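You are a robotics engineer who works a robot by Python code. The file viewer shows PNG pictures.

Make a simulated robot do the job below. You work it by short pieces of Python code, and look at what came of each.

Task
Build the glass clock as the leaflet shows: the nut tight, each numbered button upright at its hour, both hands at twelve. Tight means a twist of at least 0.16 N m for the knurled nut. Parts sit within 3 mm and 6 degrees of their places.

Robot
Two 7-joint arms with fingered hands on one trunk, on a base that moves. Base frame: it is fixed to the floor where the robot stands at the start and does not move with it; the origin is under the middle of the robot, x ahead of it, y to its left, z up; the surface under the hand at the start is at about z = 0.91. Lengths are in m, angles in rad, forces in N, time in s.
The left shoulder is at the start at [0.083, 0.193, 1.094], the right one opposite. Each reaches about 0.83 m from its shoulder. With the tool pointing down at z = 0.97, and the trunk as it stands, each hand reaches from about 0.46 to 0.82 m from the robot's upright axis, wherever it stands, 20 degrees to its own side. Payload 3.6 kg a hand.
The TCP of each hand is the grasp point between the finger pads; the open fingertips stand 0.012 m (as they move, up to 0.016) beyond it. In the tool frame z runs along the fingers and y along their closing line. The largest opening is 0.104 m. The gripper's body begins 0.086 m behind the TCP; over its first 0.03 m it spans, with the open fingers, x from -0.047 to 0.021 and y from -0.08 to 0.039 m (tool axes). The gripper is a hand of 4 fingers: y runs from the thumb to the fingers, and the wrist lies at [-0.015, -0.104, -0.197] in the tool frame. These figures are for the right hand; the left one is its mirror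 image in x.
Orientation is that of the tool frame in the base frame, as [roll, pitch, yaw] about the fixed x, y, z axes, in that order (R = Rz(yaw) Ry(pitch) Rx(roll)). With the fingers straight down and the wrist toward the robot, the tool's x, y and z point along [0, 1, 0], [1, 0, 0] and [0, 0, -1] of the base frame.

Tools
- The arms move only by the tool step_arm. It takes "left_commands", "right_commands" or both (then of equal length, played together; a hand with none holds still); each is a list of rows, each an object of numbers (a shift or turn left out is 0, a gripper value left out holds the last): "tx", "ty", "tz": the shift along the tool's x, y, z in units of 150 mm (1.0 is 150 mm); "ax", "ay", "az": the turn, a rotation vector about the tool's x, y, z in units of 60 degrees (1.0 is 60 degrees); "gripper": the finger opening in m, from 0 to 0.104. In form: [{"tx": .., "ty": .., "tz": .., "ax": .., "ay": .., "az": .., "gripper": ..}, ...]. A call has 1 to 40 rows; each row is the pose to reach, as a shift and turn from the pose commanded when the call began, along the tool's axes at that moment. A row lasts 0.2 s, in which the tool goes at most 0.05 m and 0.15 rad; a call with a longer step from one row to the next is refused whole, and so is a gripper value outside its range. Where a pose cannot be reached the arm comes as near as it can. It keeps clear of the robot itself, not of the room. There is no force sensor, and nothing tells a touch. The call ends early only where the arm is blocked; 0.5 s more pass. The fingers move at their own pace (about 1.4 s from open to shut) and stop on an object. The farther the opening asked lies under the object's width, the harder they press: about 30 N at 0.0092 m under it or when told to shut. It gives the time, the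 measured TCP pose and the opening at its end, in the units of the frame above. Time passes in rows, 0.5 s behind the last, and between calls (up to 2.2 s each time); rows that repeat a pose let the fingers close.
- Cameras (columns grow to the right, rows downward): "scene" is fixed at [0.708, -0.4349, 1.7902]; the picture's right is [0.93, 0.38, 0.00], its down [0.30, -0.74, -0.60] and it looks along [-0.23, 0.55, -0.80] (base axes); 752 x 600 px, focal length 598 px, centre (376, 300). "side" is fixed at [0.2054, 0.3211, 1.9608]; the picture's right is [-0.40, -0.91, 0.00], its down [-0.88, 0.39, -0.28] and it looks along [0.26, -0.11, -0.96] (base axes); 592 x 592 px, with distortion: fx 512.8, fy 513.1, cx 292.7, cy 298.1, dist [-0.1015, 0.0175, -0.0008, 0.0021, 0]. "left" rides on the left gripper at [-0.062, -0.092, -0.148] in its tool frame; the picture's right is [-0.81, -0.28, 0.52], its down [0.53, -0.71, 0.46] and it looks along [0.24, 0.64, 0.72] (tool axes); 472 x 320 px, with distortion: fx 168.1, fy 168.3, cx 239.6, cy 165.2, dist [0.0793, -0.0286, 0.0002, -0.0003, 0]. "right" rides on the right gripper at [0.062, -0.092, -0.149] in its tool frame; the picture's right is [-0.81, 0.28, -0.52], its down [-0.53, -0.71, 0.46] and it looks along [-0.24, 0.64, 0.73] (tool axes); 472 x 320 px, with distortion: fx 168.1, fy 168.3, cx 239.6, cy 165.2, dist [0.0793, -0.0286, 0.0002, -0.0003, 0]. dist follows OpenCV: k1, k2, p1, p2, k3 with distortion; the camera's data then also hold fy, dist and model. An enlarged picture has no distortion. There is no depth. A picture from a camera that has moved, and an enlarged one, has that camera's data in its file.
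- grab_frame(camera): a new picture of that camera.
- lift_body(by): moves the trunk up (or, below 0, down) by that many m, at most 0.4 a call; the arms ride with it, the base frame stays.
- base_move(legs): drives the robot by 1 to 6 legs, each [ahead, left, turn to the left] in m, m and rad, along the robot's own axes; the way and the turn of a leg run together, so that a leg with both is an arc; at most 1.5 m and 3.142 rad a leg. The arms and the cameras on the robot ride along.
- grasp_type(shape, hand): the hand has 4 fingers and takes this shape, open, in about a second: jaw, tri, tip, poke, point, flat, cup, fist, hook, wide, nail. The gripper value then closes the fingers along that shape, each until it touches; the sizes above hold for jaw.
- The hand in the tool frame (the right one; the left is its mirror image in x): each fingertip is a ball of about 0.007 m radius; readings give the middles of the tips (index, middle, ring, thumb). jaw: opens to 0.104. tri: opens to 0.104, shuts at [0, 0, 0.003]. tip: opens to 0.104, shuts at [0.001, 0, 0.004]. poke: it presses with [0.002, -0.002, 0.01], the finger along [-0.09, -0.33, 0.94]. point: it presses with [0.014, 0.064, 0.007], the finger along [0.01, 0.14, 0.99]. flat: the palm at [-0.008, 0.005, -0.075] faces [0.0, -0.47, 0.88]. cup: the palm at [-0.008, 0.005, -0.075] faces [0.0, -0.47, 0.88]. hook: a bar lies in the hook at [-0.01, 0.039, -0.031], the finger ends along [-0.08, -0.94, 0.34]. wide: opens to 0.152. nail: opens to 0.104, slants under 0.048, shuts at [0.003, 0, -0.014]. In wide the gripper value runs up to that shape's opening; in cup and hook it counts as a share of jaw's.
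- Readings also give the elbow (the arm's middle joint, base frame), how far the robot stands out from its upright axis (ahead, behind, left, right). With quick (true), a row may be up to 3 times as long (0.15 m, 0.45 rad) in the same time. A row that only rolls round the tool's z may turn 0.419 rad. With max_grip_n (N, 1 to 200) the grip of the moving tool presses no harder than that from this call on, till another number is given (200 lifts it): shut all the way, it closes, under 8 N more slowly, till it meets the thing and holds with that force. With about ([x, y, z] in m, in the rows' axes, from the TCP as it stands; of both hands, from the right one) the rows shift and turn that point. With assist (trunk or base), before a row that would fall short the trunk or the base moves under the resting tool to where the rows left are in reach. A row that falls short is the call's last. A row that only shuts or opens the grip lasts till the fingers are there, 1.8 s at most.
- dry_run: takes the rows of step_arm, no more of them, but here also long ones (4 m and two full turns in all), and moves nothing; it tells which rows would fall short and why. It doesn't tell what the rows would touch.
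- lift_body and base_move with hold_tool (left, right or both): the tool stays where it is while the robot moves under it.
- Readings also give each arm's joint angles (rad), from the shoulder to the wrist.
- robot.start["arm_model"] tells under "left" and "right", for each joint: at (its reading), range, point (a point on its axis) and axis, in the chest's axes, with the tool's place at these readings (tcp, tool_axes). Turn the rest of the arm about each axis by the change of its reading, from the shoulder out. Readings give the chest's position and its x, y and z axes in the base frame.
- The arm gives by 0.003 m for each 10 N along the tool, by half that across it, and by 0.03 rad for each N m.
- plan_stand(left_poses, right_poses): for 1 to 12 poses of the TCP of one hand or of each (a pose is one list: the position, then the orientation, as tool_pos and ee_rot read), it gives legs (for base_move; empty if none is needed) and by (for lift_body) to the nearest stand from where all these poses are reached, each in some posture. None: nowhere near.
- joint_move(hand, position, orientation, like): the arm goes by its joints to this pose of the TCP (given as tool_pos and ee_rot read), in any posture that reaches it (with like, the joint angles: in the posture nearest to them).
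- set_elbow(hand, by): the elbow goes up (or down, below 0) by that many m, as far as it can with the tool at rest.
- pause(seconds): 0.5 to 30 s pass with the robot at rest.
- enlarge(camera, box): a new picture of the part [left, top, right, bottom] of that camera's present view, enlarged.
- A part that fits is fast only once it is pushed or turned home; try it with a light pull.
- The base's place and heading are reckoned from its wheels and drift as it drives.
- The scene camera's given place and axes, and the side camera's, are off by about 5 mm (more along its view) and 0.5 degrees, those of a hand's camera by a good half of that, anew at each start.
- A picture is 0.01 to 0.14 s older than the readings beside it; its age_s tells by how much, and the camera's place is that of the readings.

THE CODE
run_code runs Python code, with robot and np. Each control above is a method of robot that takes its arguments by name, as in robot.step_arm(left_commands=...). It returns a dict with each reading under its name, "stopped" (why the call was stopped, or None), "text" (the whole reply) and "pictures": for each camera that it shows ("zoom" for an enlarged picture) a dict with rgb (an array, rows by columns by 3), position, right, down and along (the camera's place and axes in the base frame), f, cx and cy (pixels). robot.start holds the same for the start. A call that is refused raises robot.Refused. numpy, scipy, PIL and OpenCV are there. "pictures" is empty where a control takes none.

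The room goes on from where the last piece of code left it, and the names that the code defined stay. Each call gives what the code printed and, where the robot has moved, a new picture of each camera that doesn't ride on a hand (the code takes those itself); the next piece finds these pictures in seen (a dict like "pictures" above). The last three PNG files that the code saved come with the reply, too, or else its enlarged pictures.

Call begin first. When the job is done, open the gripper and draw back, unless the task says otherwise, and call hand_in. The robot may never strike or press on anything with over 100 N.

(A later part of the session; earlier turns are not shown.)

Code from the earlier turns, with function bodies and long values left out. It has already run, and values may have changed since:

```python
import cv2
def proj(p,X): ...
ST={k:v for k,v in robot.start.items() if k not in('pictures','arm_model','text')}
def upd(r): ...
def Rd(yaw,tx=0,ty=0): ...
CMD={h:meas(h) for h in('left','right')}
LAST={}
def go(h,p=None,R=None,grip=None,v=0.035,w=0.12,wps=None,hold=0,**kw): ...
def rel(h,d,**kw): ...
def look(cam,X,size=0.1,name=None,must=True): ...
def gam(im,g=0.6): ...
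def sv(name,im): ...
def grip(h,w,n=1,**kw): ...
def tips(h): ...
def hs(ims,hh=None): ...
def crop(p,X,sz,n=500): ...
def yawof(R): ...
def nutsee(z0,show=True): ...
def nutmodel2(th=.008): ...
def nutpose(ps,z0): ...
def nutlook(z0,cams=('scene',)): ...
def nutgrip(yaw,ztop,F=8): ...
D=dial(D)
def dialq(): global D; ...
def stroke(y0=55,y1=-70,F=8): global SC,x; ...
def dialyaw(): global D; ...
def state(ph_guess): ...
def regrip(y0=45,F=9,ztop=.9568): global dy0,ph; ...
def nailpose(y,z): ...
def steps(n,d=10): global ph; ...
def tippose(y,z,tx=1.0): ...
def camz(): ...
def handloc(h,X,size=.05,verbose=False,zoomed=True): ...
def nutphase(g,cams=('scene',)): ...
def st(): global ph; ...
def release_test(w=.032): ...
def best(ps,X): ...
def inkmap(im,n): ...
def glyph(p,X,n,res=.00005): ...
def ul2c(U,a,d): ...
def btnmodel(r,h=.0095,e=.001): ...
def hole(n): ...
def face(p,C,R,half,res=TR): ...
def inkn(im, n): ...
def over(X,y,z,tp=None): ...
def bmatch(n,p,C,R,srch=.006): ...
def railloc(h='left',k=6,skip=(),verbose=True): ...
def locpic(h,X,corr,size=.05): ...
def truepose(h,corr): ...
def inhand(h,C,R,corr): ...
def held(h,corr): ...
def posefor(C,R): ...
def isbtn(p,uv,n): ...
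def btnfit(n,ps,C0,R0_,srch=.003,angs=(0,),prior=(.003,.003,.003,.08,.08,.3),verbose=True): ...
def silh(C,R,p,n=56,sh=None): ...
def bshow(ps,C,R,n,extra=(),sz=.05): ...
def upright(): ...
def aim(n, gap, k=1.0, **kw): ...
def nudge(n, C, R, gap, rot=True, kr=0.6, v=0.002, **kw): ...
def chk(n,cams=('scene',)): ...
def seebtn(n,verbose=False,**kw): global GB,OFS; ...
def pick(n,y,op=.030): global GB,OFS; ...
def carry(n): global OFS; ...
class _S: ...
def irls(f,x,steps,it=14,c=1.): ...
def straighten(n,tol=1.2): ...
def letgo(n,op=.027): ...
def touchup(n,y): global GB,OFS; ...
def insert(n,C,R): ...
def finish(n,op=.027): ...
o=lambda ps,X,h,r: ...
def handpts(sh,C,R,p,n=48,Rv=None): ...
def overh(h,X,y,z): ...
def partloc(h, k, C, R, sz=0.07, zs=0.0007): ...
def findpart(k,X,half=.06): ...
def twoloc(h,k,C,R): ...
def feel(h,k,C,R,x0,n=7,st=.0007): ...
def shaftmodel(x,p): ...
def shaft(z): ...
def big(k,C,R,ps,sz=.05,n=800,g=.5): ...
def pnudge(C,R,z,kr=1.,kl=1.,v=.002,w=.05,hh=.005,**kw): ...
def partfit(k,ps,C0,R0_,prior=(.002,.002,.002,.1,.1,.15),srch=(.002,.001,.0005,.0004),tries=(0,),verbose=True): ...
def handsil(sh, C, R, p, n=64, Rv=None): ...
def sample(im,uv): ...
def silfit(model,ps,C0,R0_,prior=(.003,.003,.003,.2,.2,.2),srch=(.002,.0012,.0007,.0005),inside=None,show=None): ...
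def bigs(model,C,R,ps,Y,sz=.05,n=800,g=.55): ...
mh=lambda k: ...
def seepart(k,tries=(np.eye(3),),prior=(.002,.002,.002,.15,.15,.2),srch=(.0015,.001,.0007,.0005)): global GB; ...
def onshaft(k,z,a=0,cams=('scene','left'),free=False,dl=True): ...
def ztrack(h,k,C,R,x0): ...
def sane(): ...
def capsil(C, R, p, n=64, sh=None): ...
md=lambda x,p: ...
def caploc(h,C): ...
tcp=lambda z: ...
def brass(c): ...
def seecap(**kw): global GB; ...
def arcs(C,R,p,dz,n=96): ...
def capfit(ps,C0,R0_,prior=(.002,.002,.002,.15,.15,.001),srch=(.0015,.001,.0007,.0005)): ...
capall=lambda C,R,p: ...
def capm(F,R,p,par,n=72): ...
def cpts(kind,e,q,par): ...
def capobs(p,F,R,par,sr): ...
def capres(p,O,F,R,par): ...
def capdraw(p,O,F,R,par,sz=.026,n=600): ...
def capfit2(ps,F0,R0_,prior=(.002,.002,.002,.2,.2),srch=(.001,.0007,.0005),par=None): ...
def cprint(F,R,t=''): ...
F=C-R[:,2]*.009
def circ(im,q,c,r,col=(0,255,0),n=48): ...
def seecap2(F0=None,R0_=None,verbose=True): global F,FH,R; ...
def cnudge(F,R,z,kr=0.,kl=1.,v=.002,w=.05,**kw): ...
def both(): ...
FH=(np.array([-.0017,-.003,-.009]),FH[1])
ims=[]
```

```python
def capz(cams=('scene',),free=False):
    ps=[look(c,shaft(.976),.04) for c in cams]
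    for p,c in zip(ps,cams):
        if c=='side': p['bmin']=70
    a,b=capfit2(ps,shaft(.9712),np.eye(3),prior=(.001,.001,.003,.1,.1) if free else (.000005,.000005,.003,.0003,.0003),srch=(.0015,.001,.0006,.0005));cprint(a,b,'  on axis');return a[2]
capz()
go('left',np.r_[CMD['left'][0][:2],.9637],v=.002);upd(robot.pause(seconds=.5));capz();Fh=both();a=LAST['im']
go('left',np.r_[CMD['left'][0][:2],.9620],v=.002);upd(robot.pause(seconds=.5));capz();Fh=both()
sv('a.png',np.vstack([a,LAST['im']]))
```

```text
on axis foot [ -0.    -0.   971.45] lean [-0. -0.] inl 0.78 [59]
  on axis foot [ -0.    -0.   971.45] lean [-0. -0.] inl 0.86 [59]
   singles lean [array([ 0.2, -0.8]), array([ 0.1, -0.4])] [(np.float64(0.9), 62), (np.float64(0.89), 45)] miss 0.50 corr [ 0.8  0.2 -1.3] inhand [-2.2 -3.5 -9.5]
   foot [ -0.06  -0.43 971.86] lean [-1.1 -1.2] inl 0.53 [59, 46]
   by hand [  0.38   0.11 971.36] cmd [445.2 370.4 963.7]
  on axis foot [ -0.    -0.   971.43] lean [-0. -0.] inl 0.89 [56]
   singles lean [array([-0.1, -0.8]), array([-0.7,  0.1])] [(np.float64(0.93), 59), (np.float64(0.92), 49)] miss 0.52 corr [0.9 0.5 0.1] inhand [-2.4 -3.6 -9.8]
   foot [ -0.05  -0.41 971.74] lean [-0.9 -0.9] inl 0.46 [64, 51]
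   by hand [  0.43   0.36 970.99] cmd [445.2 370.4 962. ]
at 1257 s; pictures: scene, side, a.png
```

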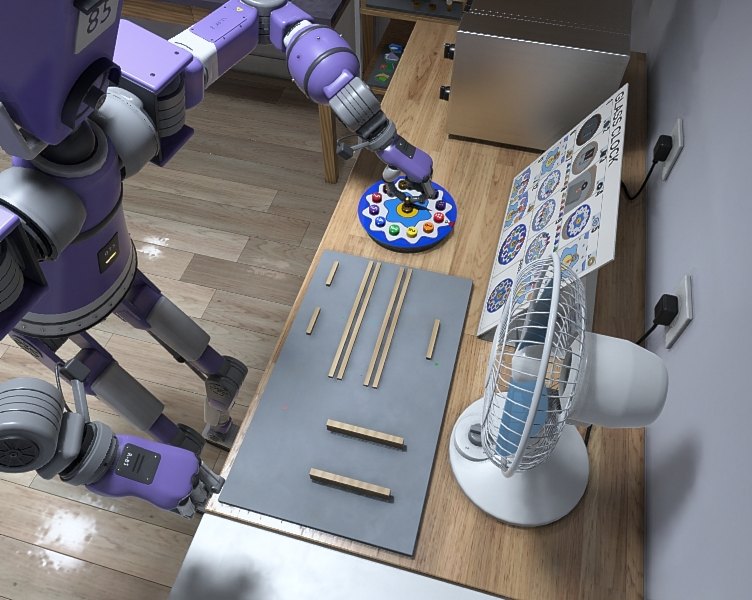

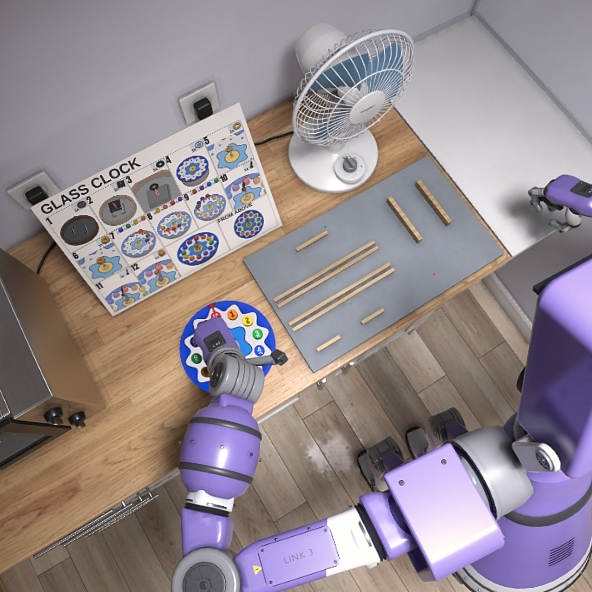

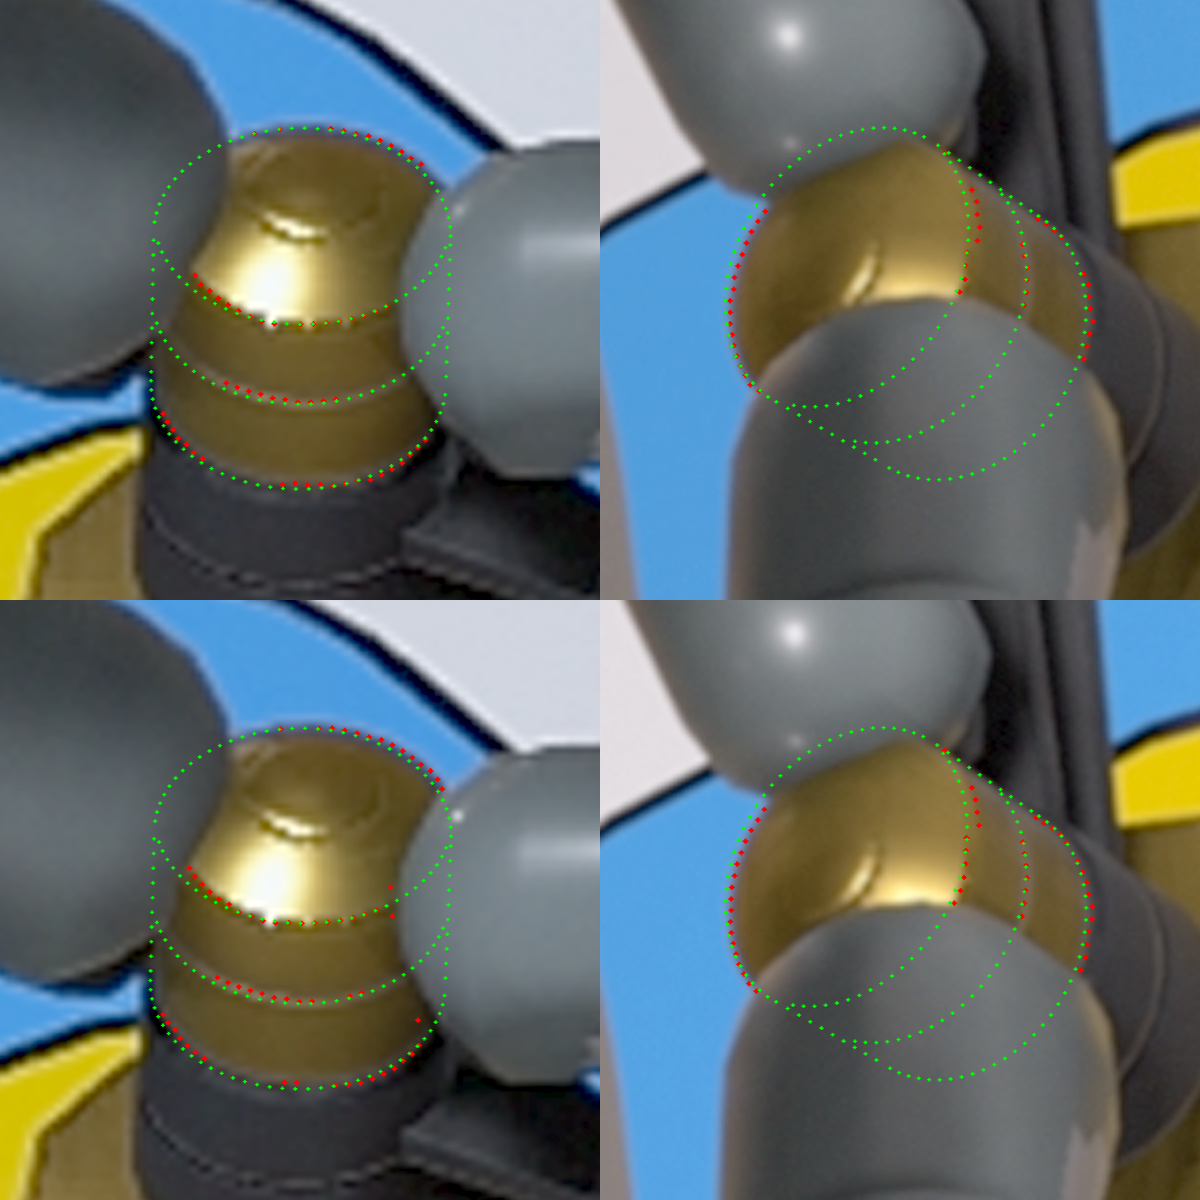

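```python
go('left',np.r_[CMD['left'][0][:2],.9626],v=.002)
print(tips('left'))
grip('left',.018,2);print(tips('left'));capz()
rel('left',[0,0,.006],v=.005);capz()
rel('left',[0,0,.035],v=.02);capz();a=LAST['im'];print(ST.get('left_gripper'))
sv('a.png',hs([a,gam(crop(look('scene',shaft(.97),.12),shaft(.97),.11,600)['rgb'],.7)]))
```

```text
[[-0.0041  0.0095 -0.0138]
 [ 0.008  -0.003  -0.0544]
 [ 0.0245 -0.006  -0.0609]
 [-0.002  -0.0135 -0.0152]]
[[-0.0032  0.016  -0.0128]
 [ 0.0082 -0.0041 -0.048 ]
 [ 0.0246 -0.0072 -0.0565]
 [-0.0017 -0.0176 -0.015 ]]
  on axis foot [ -0.    -0.   971.46] lean [-0. -0.] inl 0.90 [80]
  on axis foot [ -0.    -0.   971.46] lean [-0. -0.] inl 0.95 [79]
  on axis foot [ -0.    -0.   971.45] lean [-0. -0.] inl 0.84 [90]
None
at 1260 s; pictures: scene, side, a.png
```

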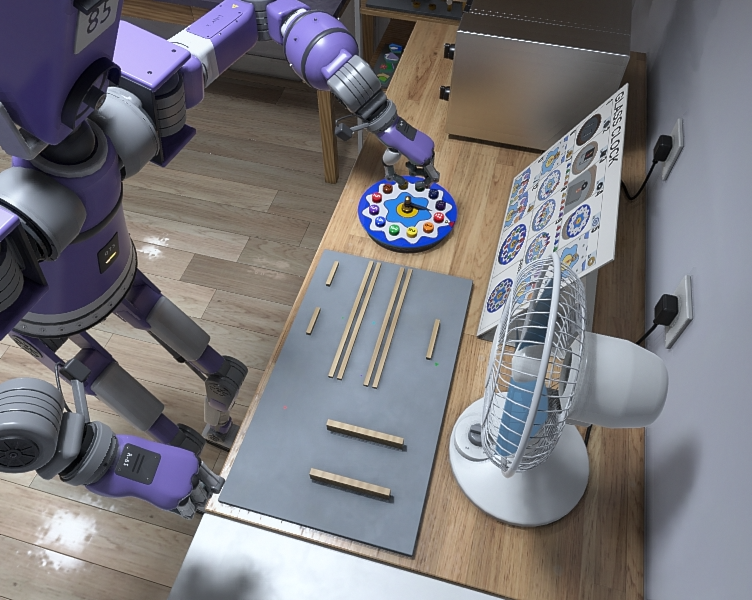

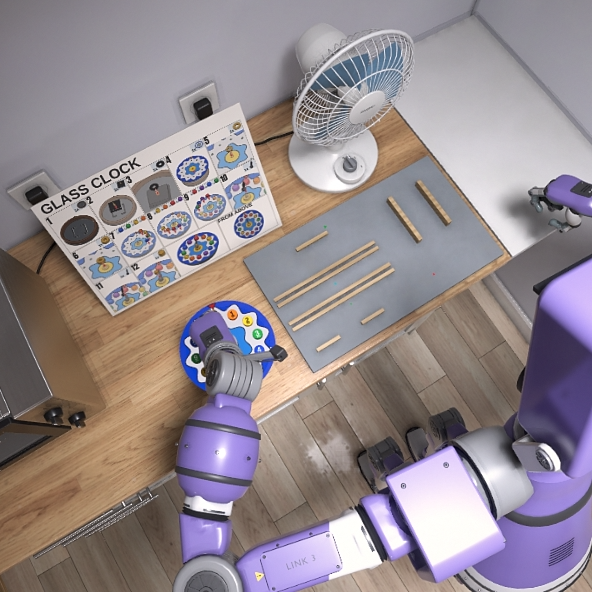

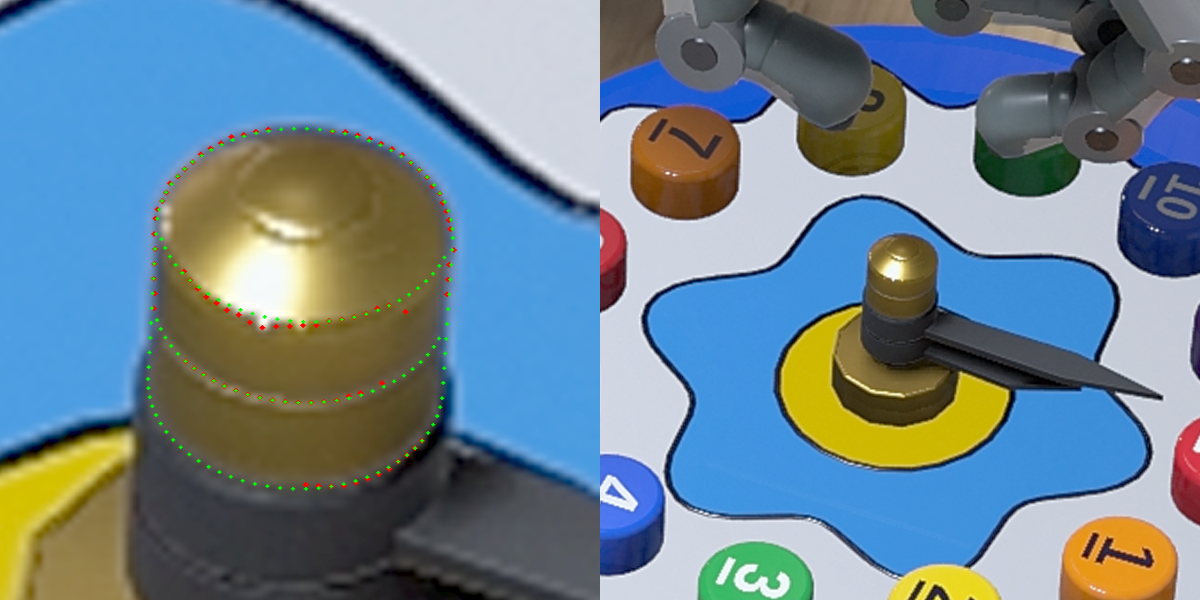

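```python
rel('left',[0,0,.055],v=.04)
go('left',np.array([.38,.47,1.06]),Rd(-15),v=.06,w=.2)
upd(robot.pause(seconds=1.))
print('dial yaw',dialyaw(),D[0]);
try: print(dialq())
except Exception as e: print('dialq',e)
for n in range(1,13):
    print(n,end=' ');chk(n,('scene','side'))
onshaft('m',.9657,0,cams=('scene','side'),free=True,dl=False);im_m=LAST['im']
capz(('scene','side'),True)
p=look('side',D[0],.22);sv('top.png',gam(crop(p,D[0],.21,1100)['rgb'],.8))
p=look('scene',D[0],.22);sv('obl.png',gam(crop(p,D[0],.21,1100)['rgb'],.8))
z=robot.enlarge(camera='side',box=[20,90,300,330])['pictures']['zoom']['rgb'];sv('leaf.png',cv2.resize(z,None,fx=2,fy=2,interpolation=cv2.INTER_CUBIC))
```

```text
dial yaw -1.6975293840050762 [0.4423 0.3691 0.9475]
dial [442.4 369.2 947.4] rpy [-0.1   0.09 -1.69] n [('scene', 16), ('side', 38)] res 0.048
None
1    seated 1 [ 0.08 -0.03 11.05] [0.  0.1 2. ] [0.95, 0.96]
2    seated 2 [ 0.03 -0.03 11.11] [-0.2  0.1 -1.3] [0.96, 0.97]
3    seated 3 [-0.03 -0.12 11.11] [ 0.1 -0.2  2.7] [0.96, 0.97]
4    seated 4 [-0.06 -0.11 11.09] [-0.   0.1  0.4] [0.95, 0.96]
5    seated 5 [-0.11 -0.07 11.14] [-0.3  0.4 -0.5] [0.96, 0.97]
6    seated 6 [-0.12 -0.1  11.16] [0.5 0.3 0.6] [0.97, 0.96]
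7    seated 7 [-0.15  0.01 11.09] [ 0.1  0.2 -0.7] [0.96, 0.99]
8    seated 8 [-0.13  0.01 11.1 ] [-0.1 -0.1 -0.3] [0.97, 0.99]
9    seated 9 [-0.04  0.16 11.11] [-0.3  0.3  2.5] [0.97, 0.97]
10    seated 10 [-0.01  0.1  11.11] [0.1 0.  0.4] [0.97, 0.98]
11    seated 11 [-0.    0.07 11.12] [ 0.1 -0.3 -0.2] [0.97, 0.98]
12    seated 12 [ 0.05  0.03 11.06] [-0.2  0.1  1.1] [0.95, 0.97]
   on shaft: foot z 966.17 [ 0.07 -0.39] rot [ 2.9  0.6 -0. ] inl 0.82 [52, 41] corr 
  on axis foot [ -0.25   0.22 970.81] lean [1.  0.1] inl 0.65 [92, 48]
at 1263 s; pictures: scene, side, top.png, obl.png, leaf.png
```

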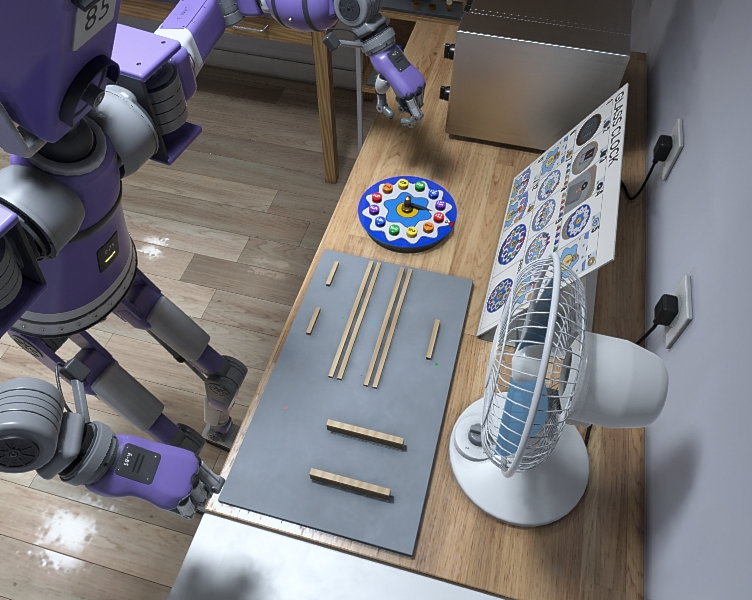

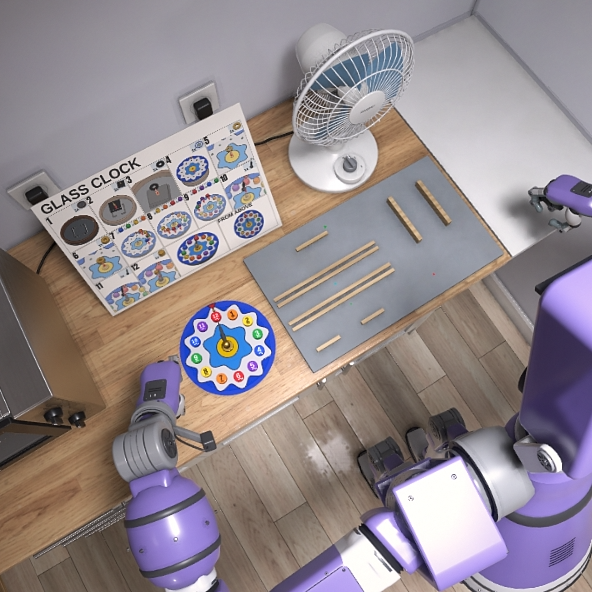

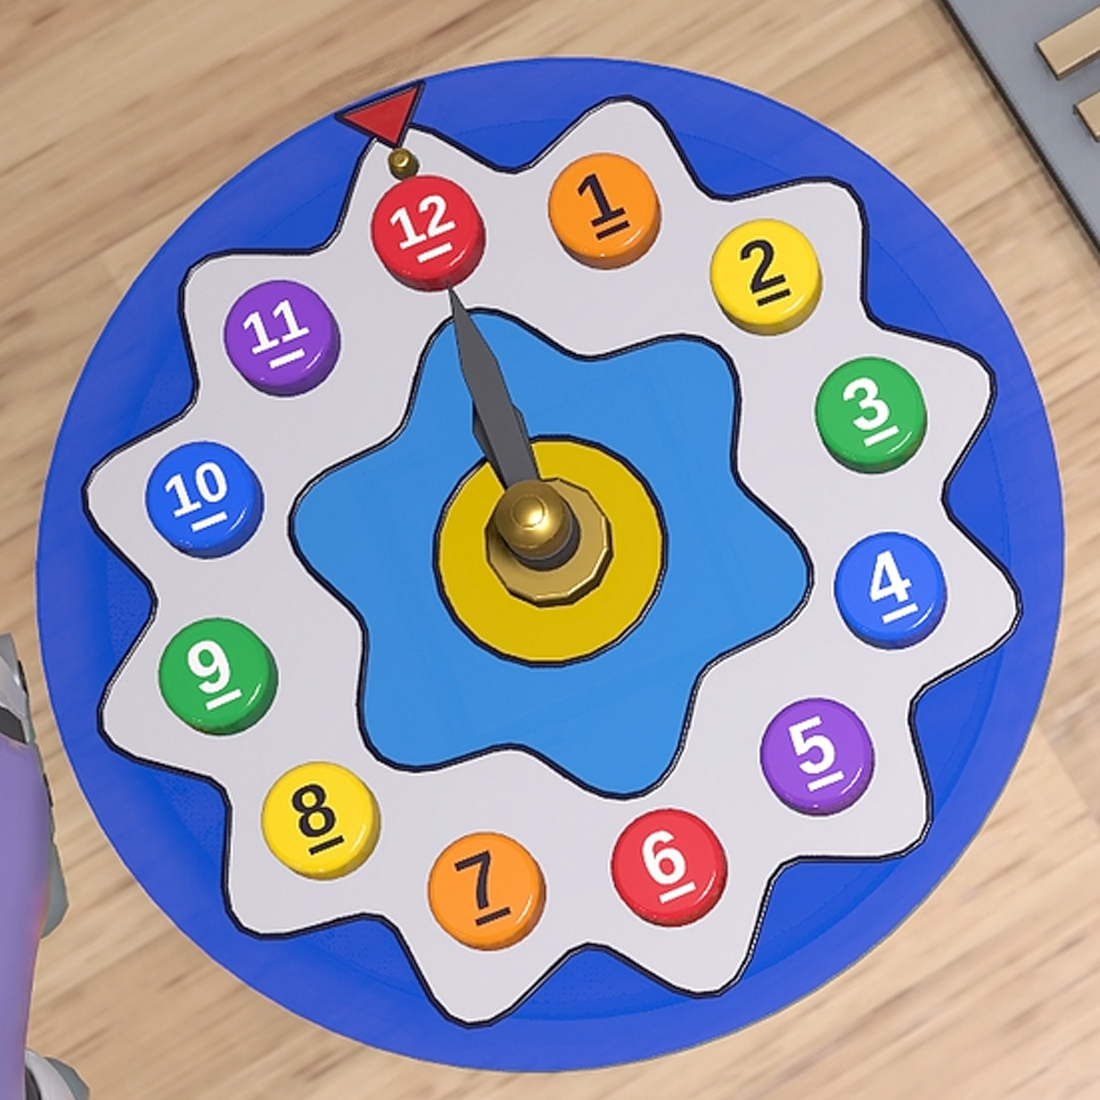

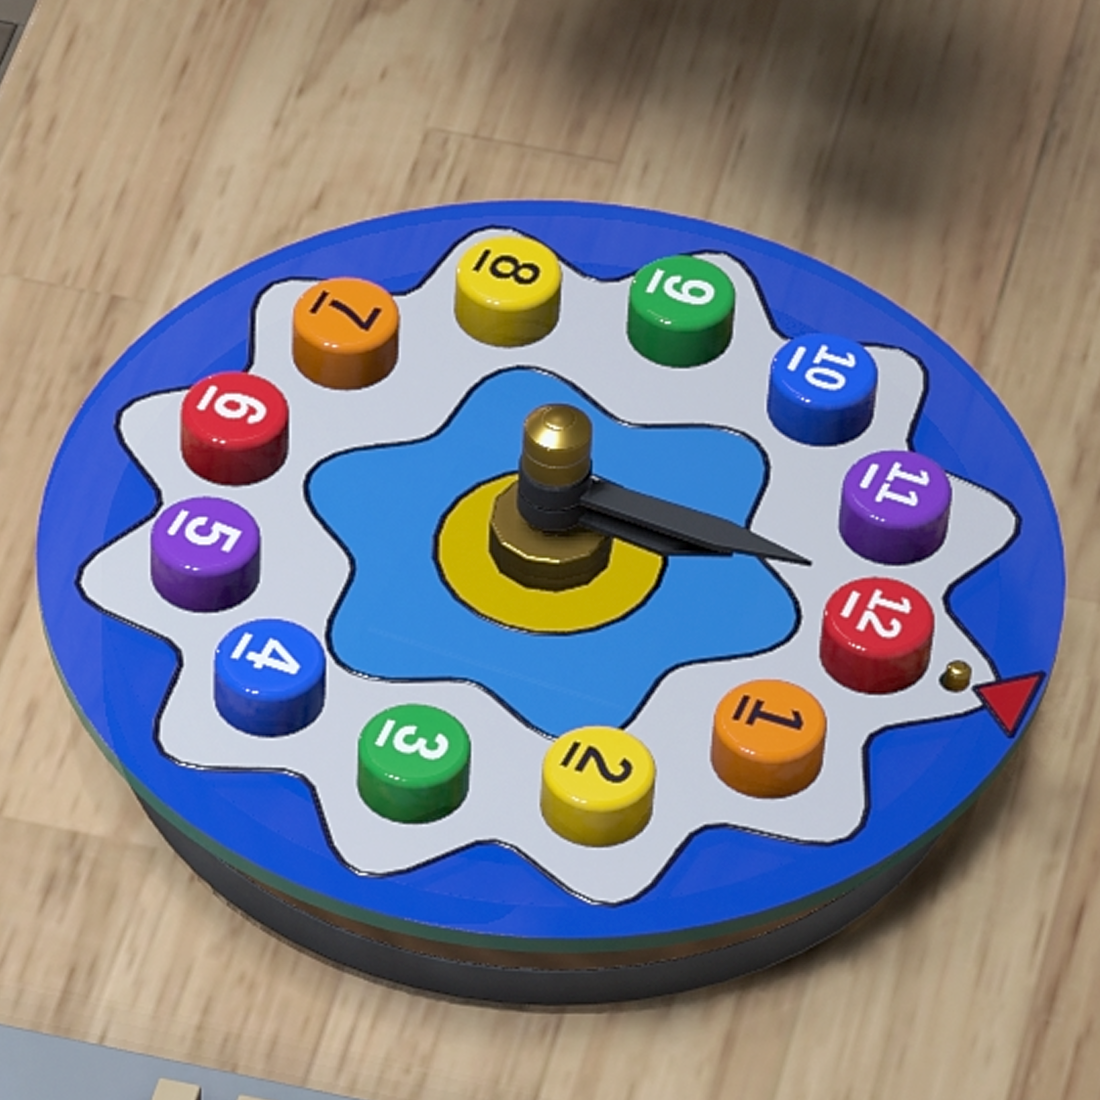

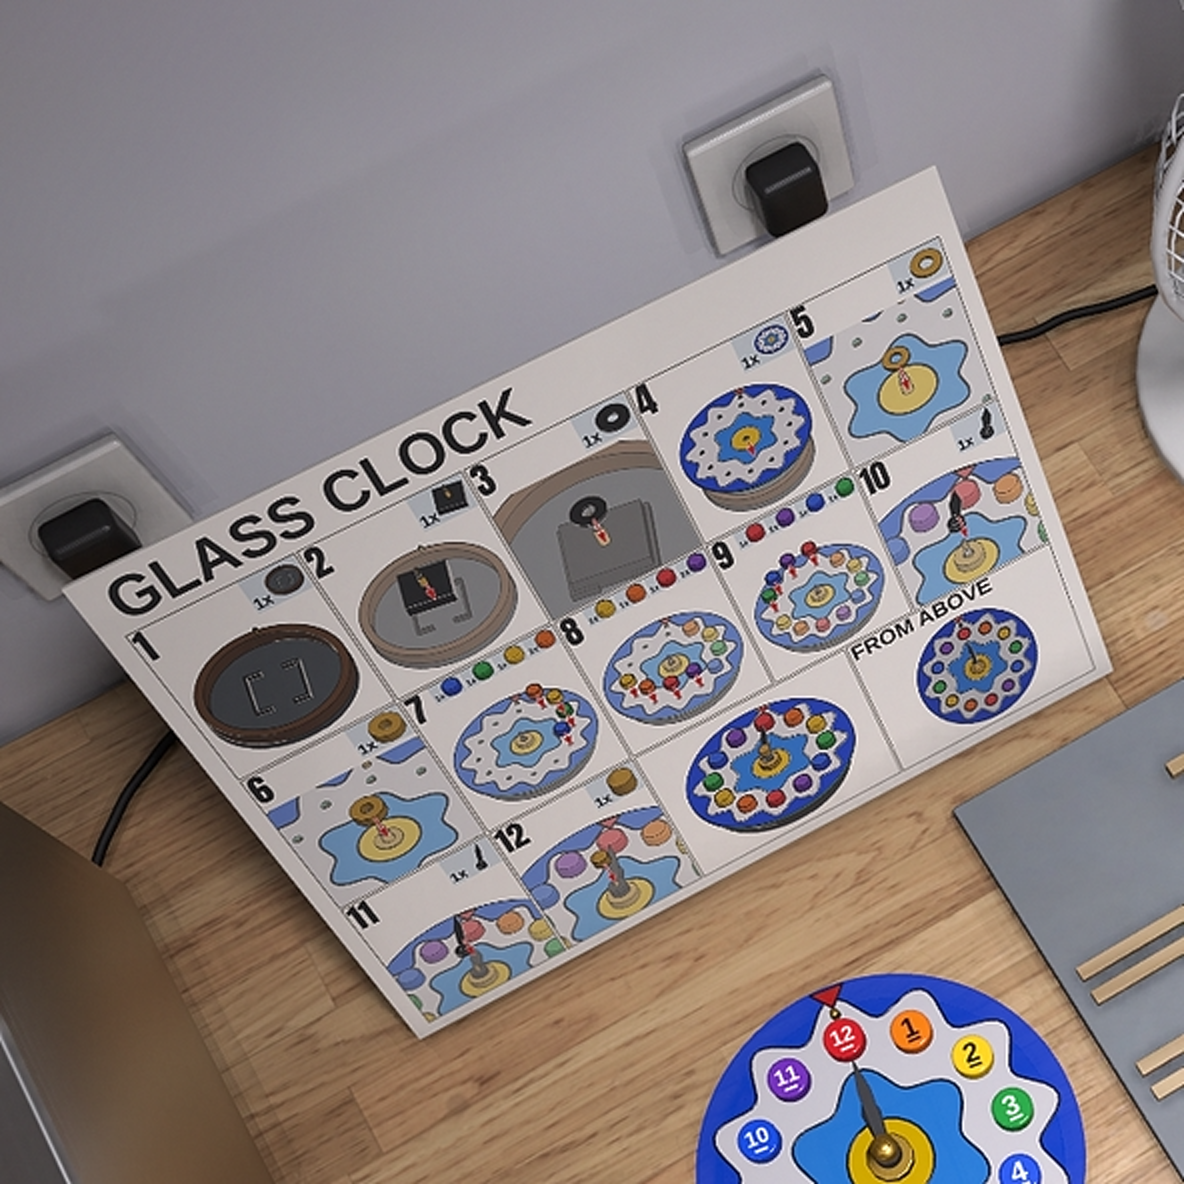

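```python
ims=[]
for c in('scene','side'):
    Y=shaft(.965)+D[1][:,0]*.02;p=look(c,Y,.075);q=crop(p,Y,.07,850);im=gam(q['rgb'],.55)
    for k,z,col in(('h',.9603,(255,0,0)),('m',.9657,(0,255,0))):
        for u,v in proj(q,mh(k)(shaft(z+.005),D[1],p)[0]): cv2.circle(im,(int(u*16),int(v*16)),22,col,-1,cv2.LINE_AA,4)
    ims.append(im)
sv('hands.png',hs(ims))
grip('left',.06,2,max_grip_n=200);grip('right',.06,2,max_grip_n=200)
upd(robot.pause(seconds=3.))
out=[]
for c in('scene','side'):
    a=robot.start['pictures'][c]['rgb'];b=robot.grab_frame(camera=c)['pictures'][c]['rgb'];out.append(np.vstack([a,b]))
sv('cmp.png',hs(out))
print(LAST['r']['text'][:1200])
```

```text
t: 1265.3
left_tool_pos: [0.3797, 0.4708, 1.0604]
left_ee_rot: [3.141, 0.0, 1.308]
left_grip_width: 0.0596
left_shape: nail
left_fingertips: [[0.0005, 0.0366, -0.0046], [0.0076, -0.0036, -0.047], [0.0248, -0.0069, -0.0549], [-0.0002, -0.0384, -0.0058]]
left_joint angles: [1.965, 1.871, -1.401, 1.923, 1.768, -1.07, -0.232]
left_elbow: [-0.0037, 0.5015, 1.2175]
right_tool_pos: [0.3996, -0.3, 1.0603]
right_ee_rot: [3.137, 0.001, 1.836]
right_grip_width: 0.0598
right_shape: nail
right_fingertips: [[-0.0002, 0.0377, -0.0052], [-0.0082, -0.0039, -0.0473], [-0.0249, -0.0069, -0.055], [0.0, -0.0377, -0.0052]]
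right_joint angles: [1.74, 1.646, -1.152, 2.344, 1.401, -1.096, 0.503]
right_elbow: [0.0663, -0.5084, 1.2227]
right joints allow a turn about the tool's z of: [2.269, -3.491]
trunk travel left (down, up): [-0.439, 0.097]
robot x, y, heading: [0.0004, -0.0013, 0.002]
stands out: [0.464, 0.26, 0.589, 0.573]
chest position: [0.0418, 0.001, 1.2207]
chest axes: [[0.9123, 0.0, -0.4095], [0.0, 1.0, 0.0], [0.4095, 0.0, 0.9123]]
at 1268 s; pictures: scene, side, hands.png, cmp.png
```

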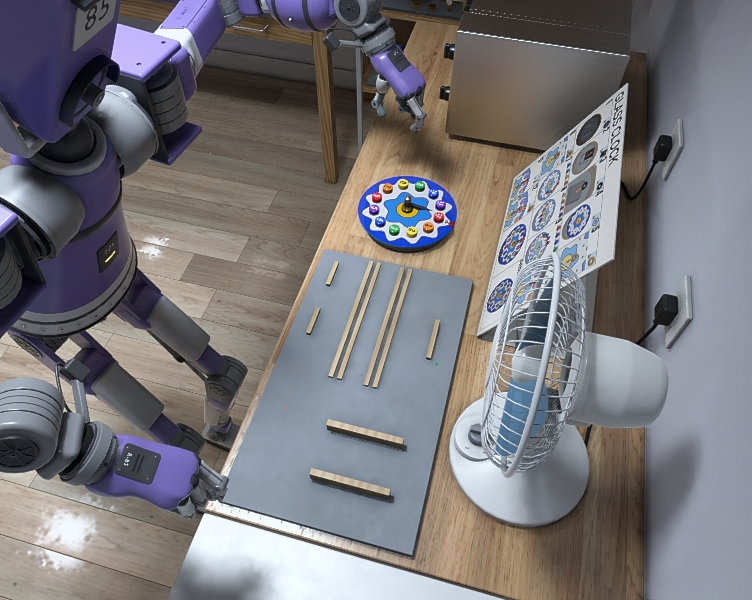

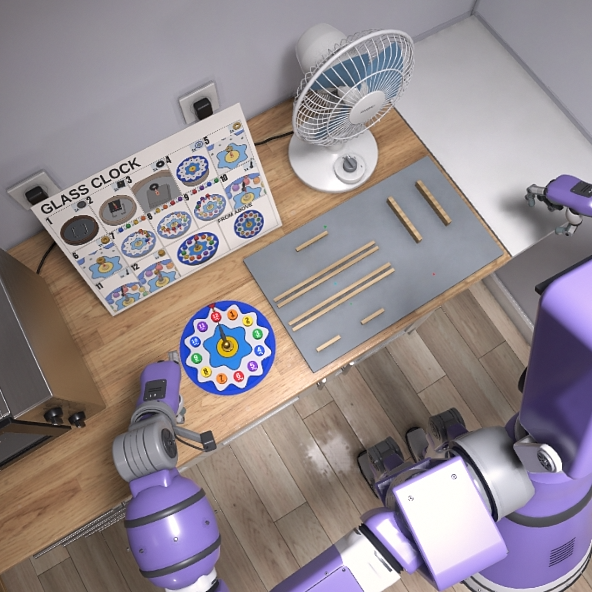

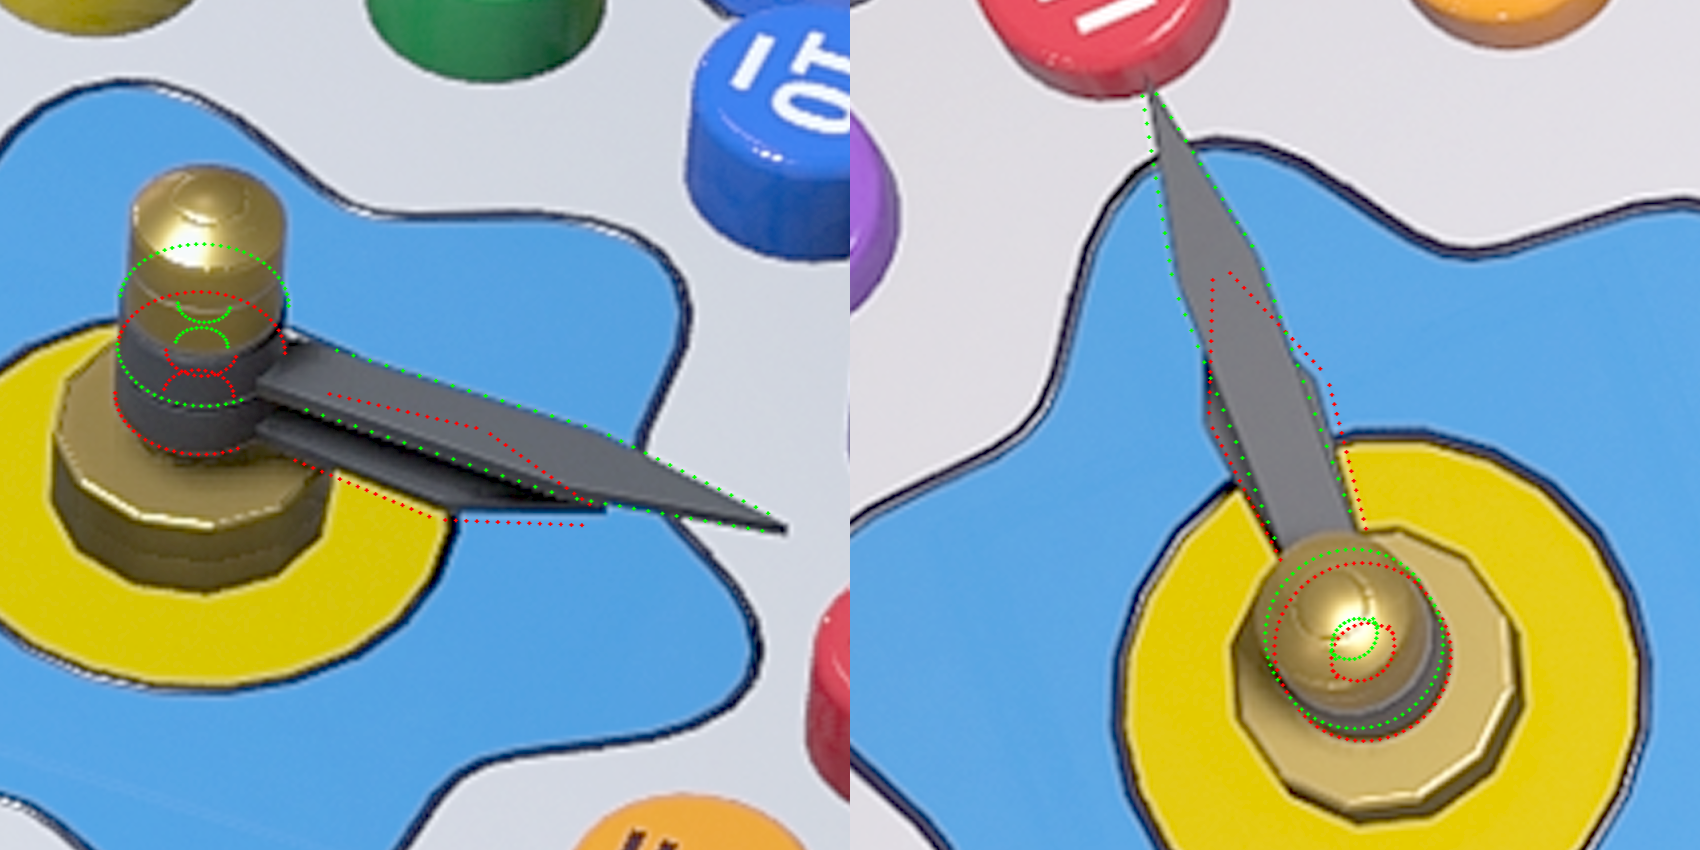

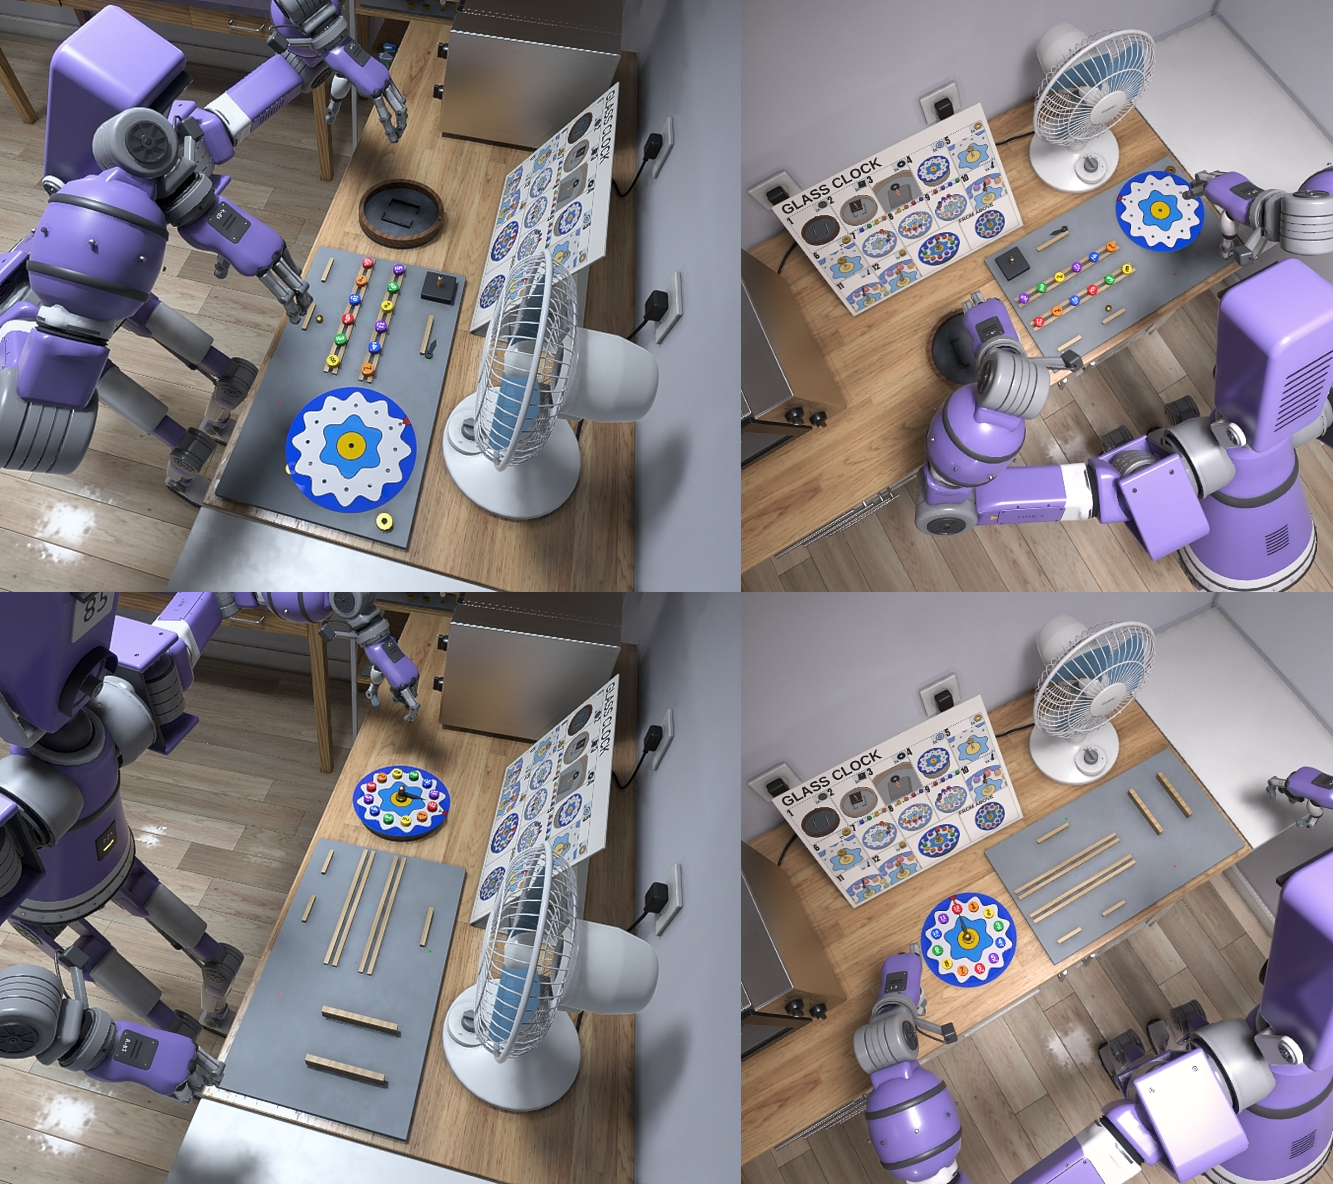

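Request:
hand_in()

```text
Handed in.
```

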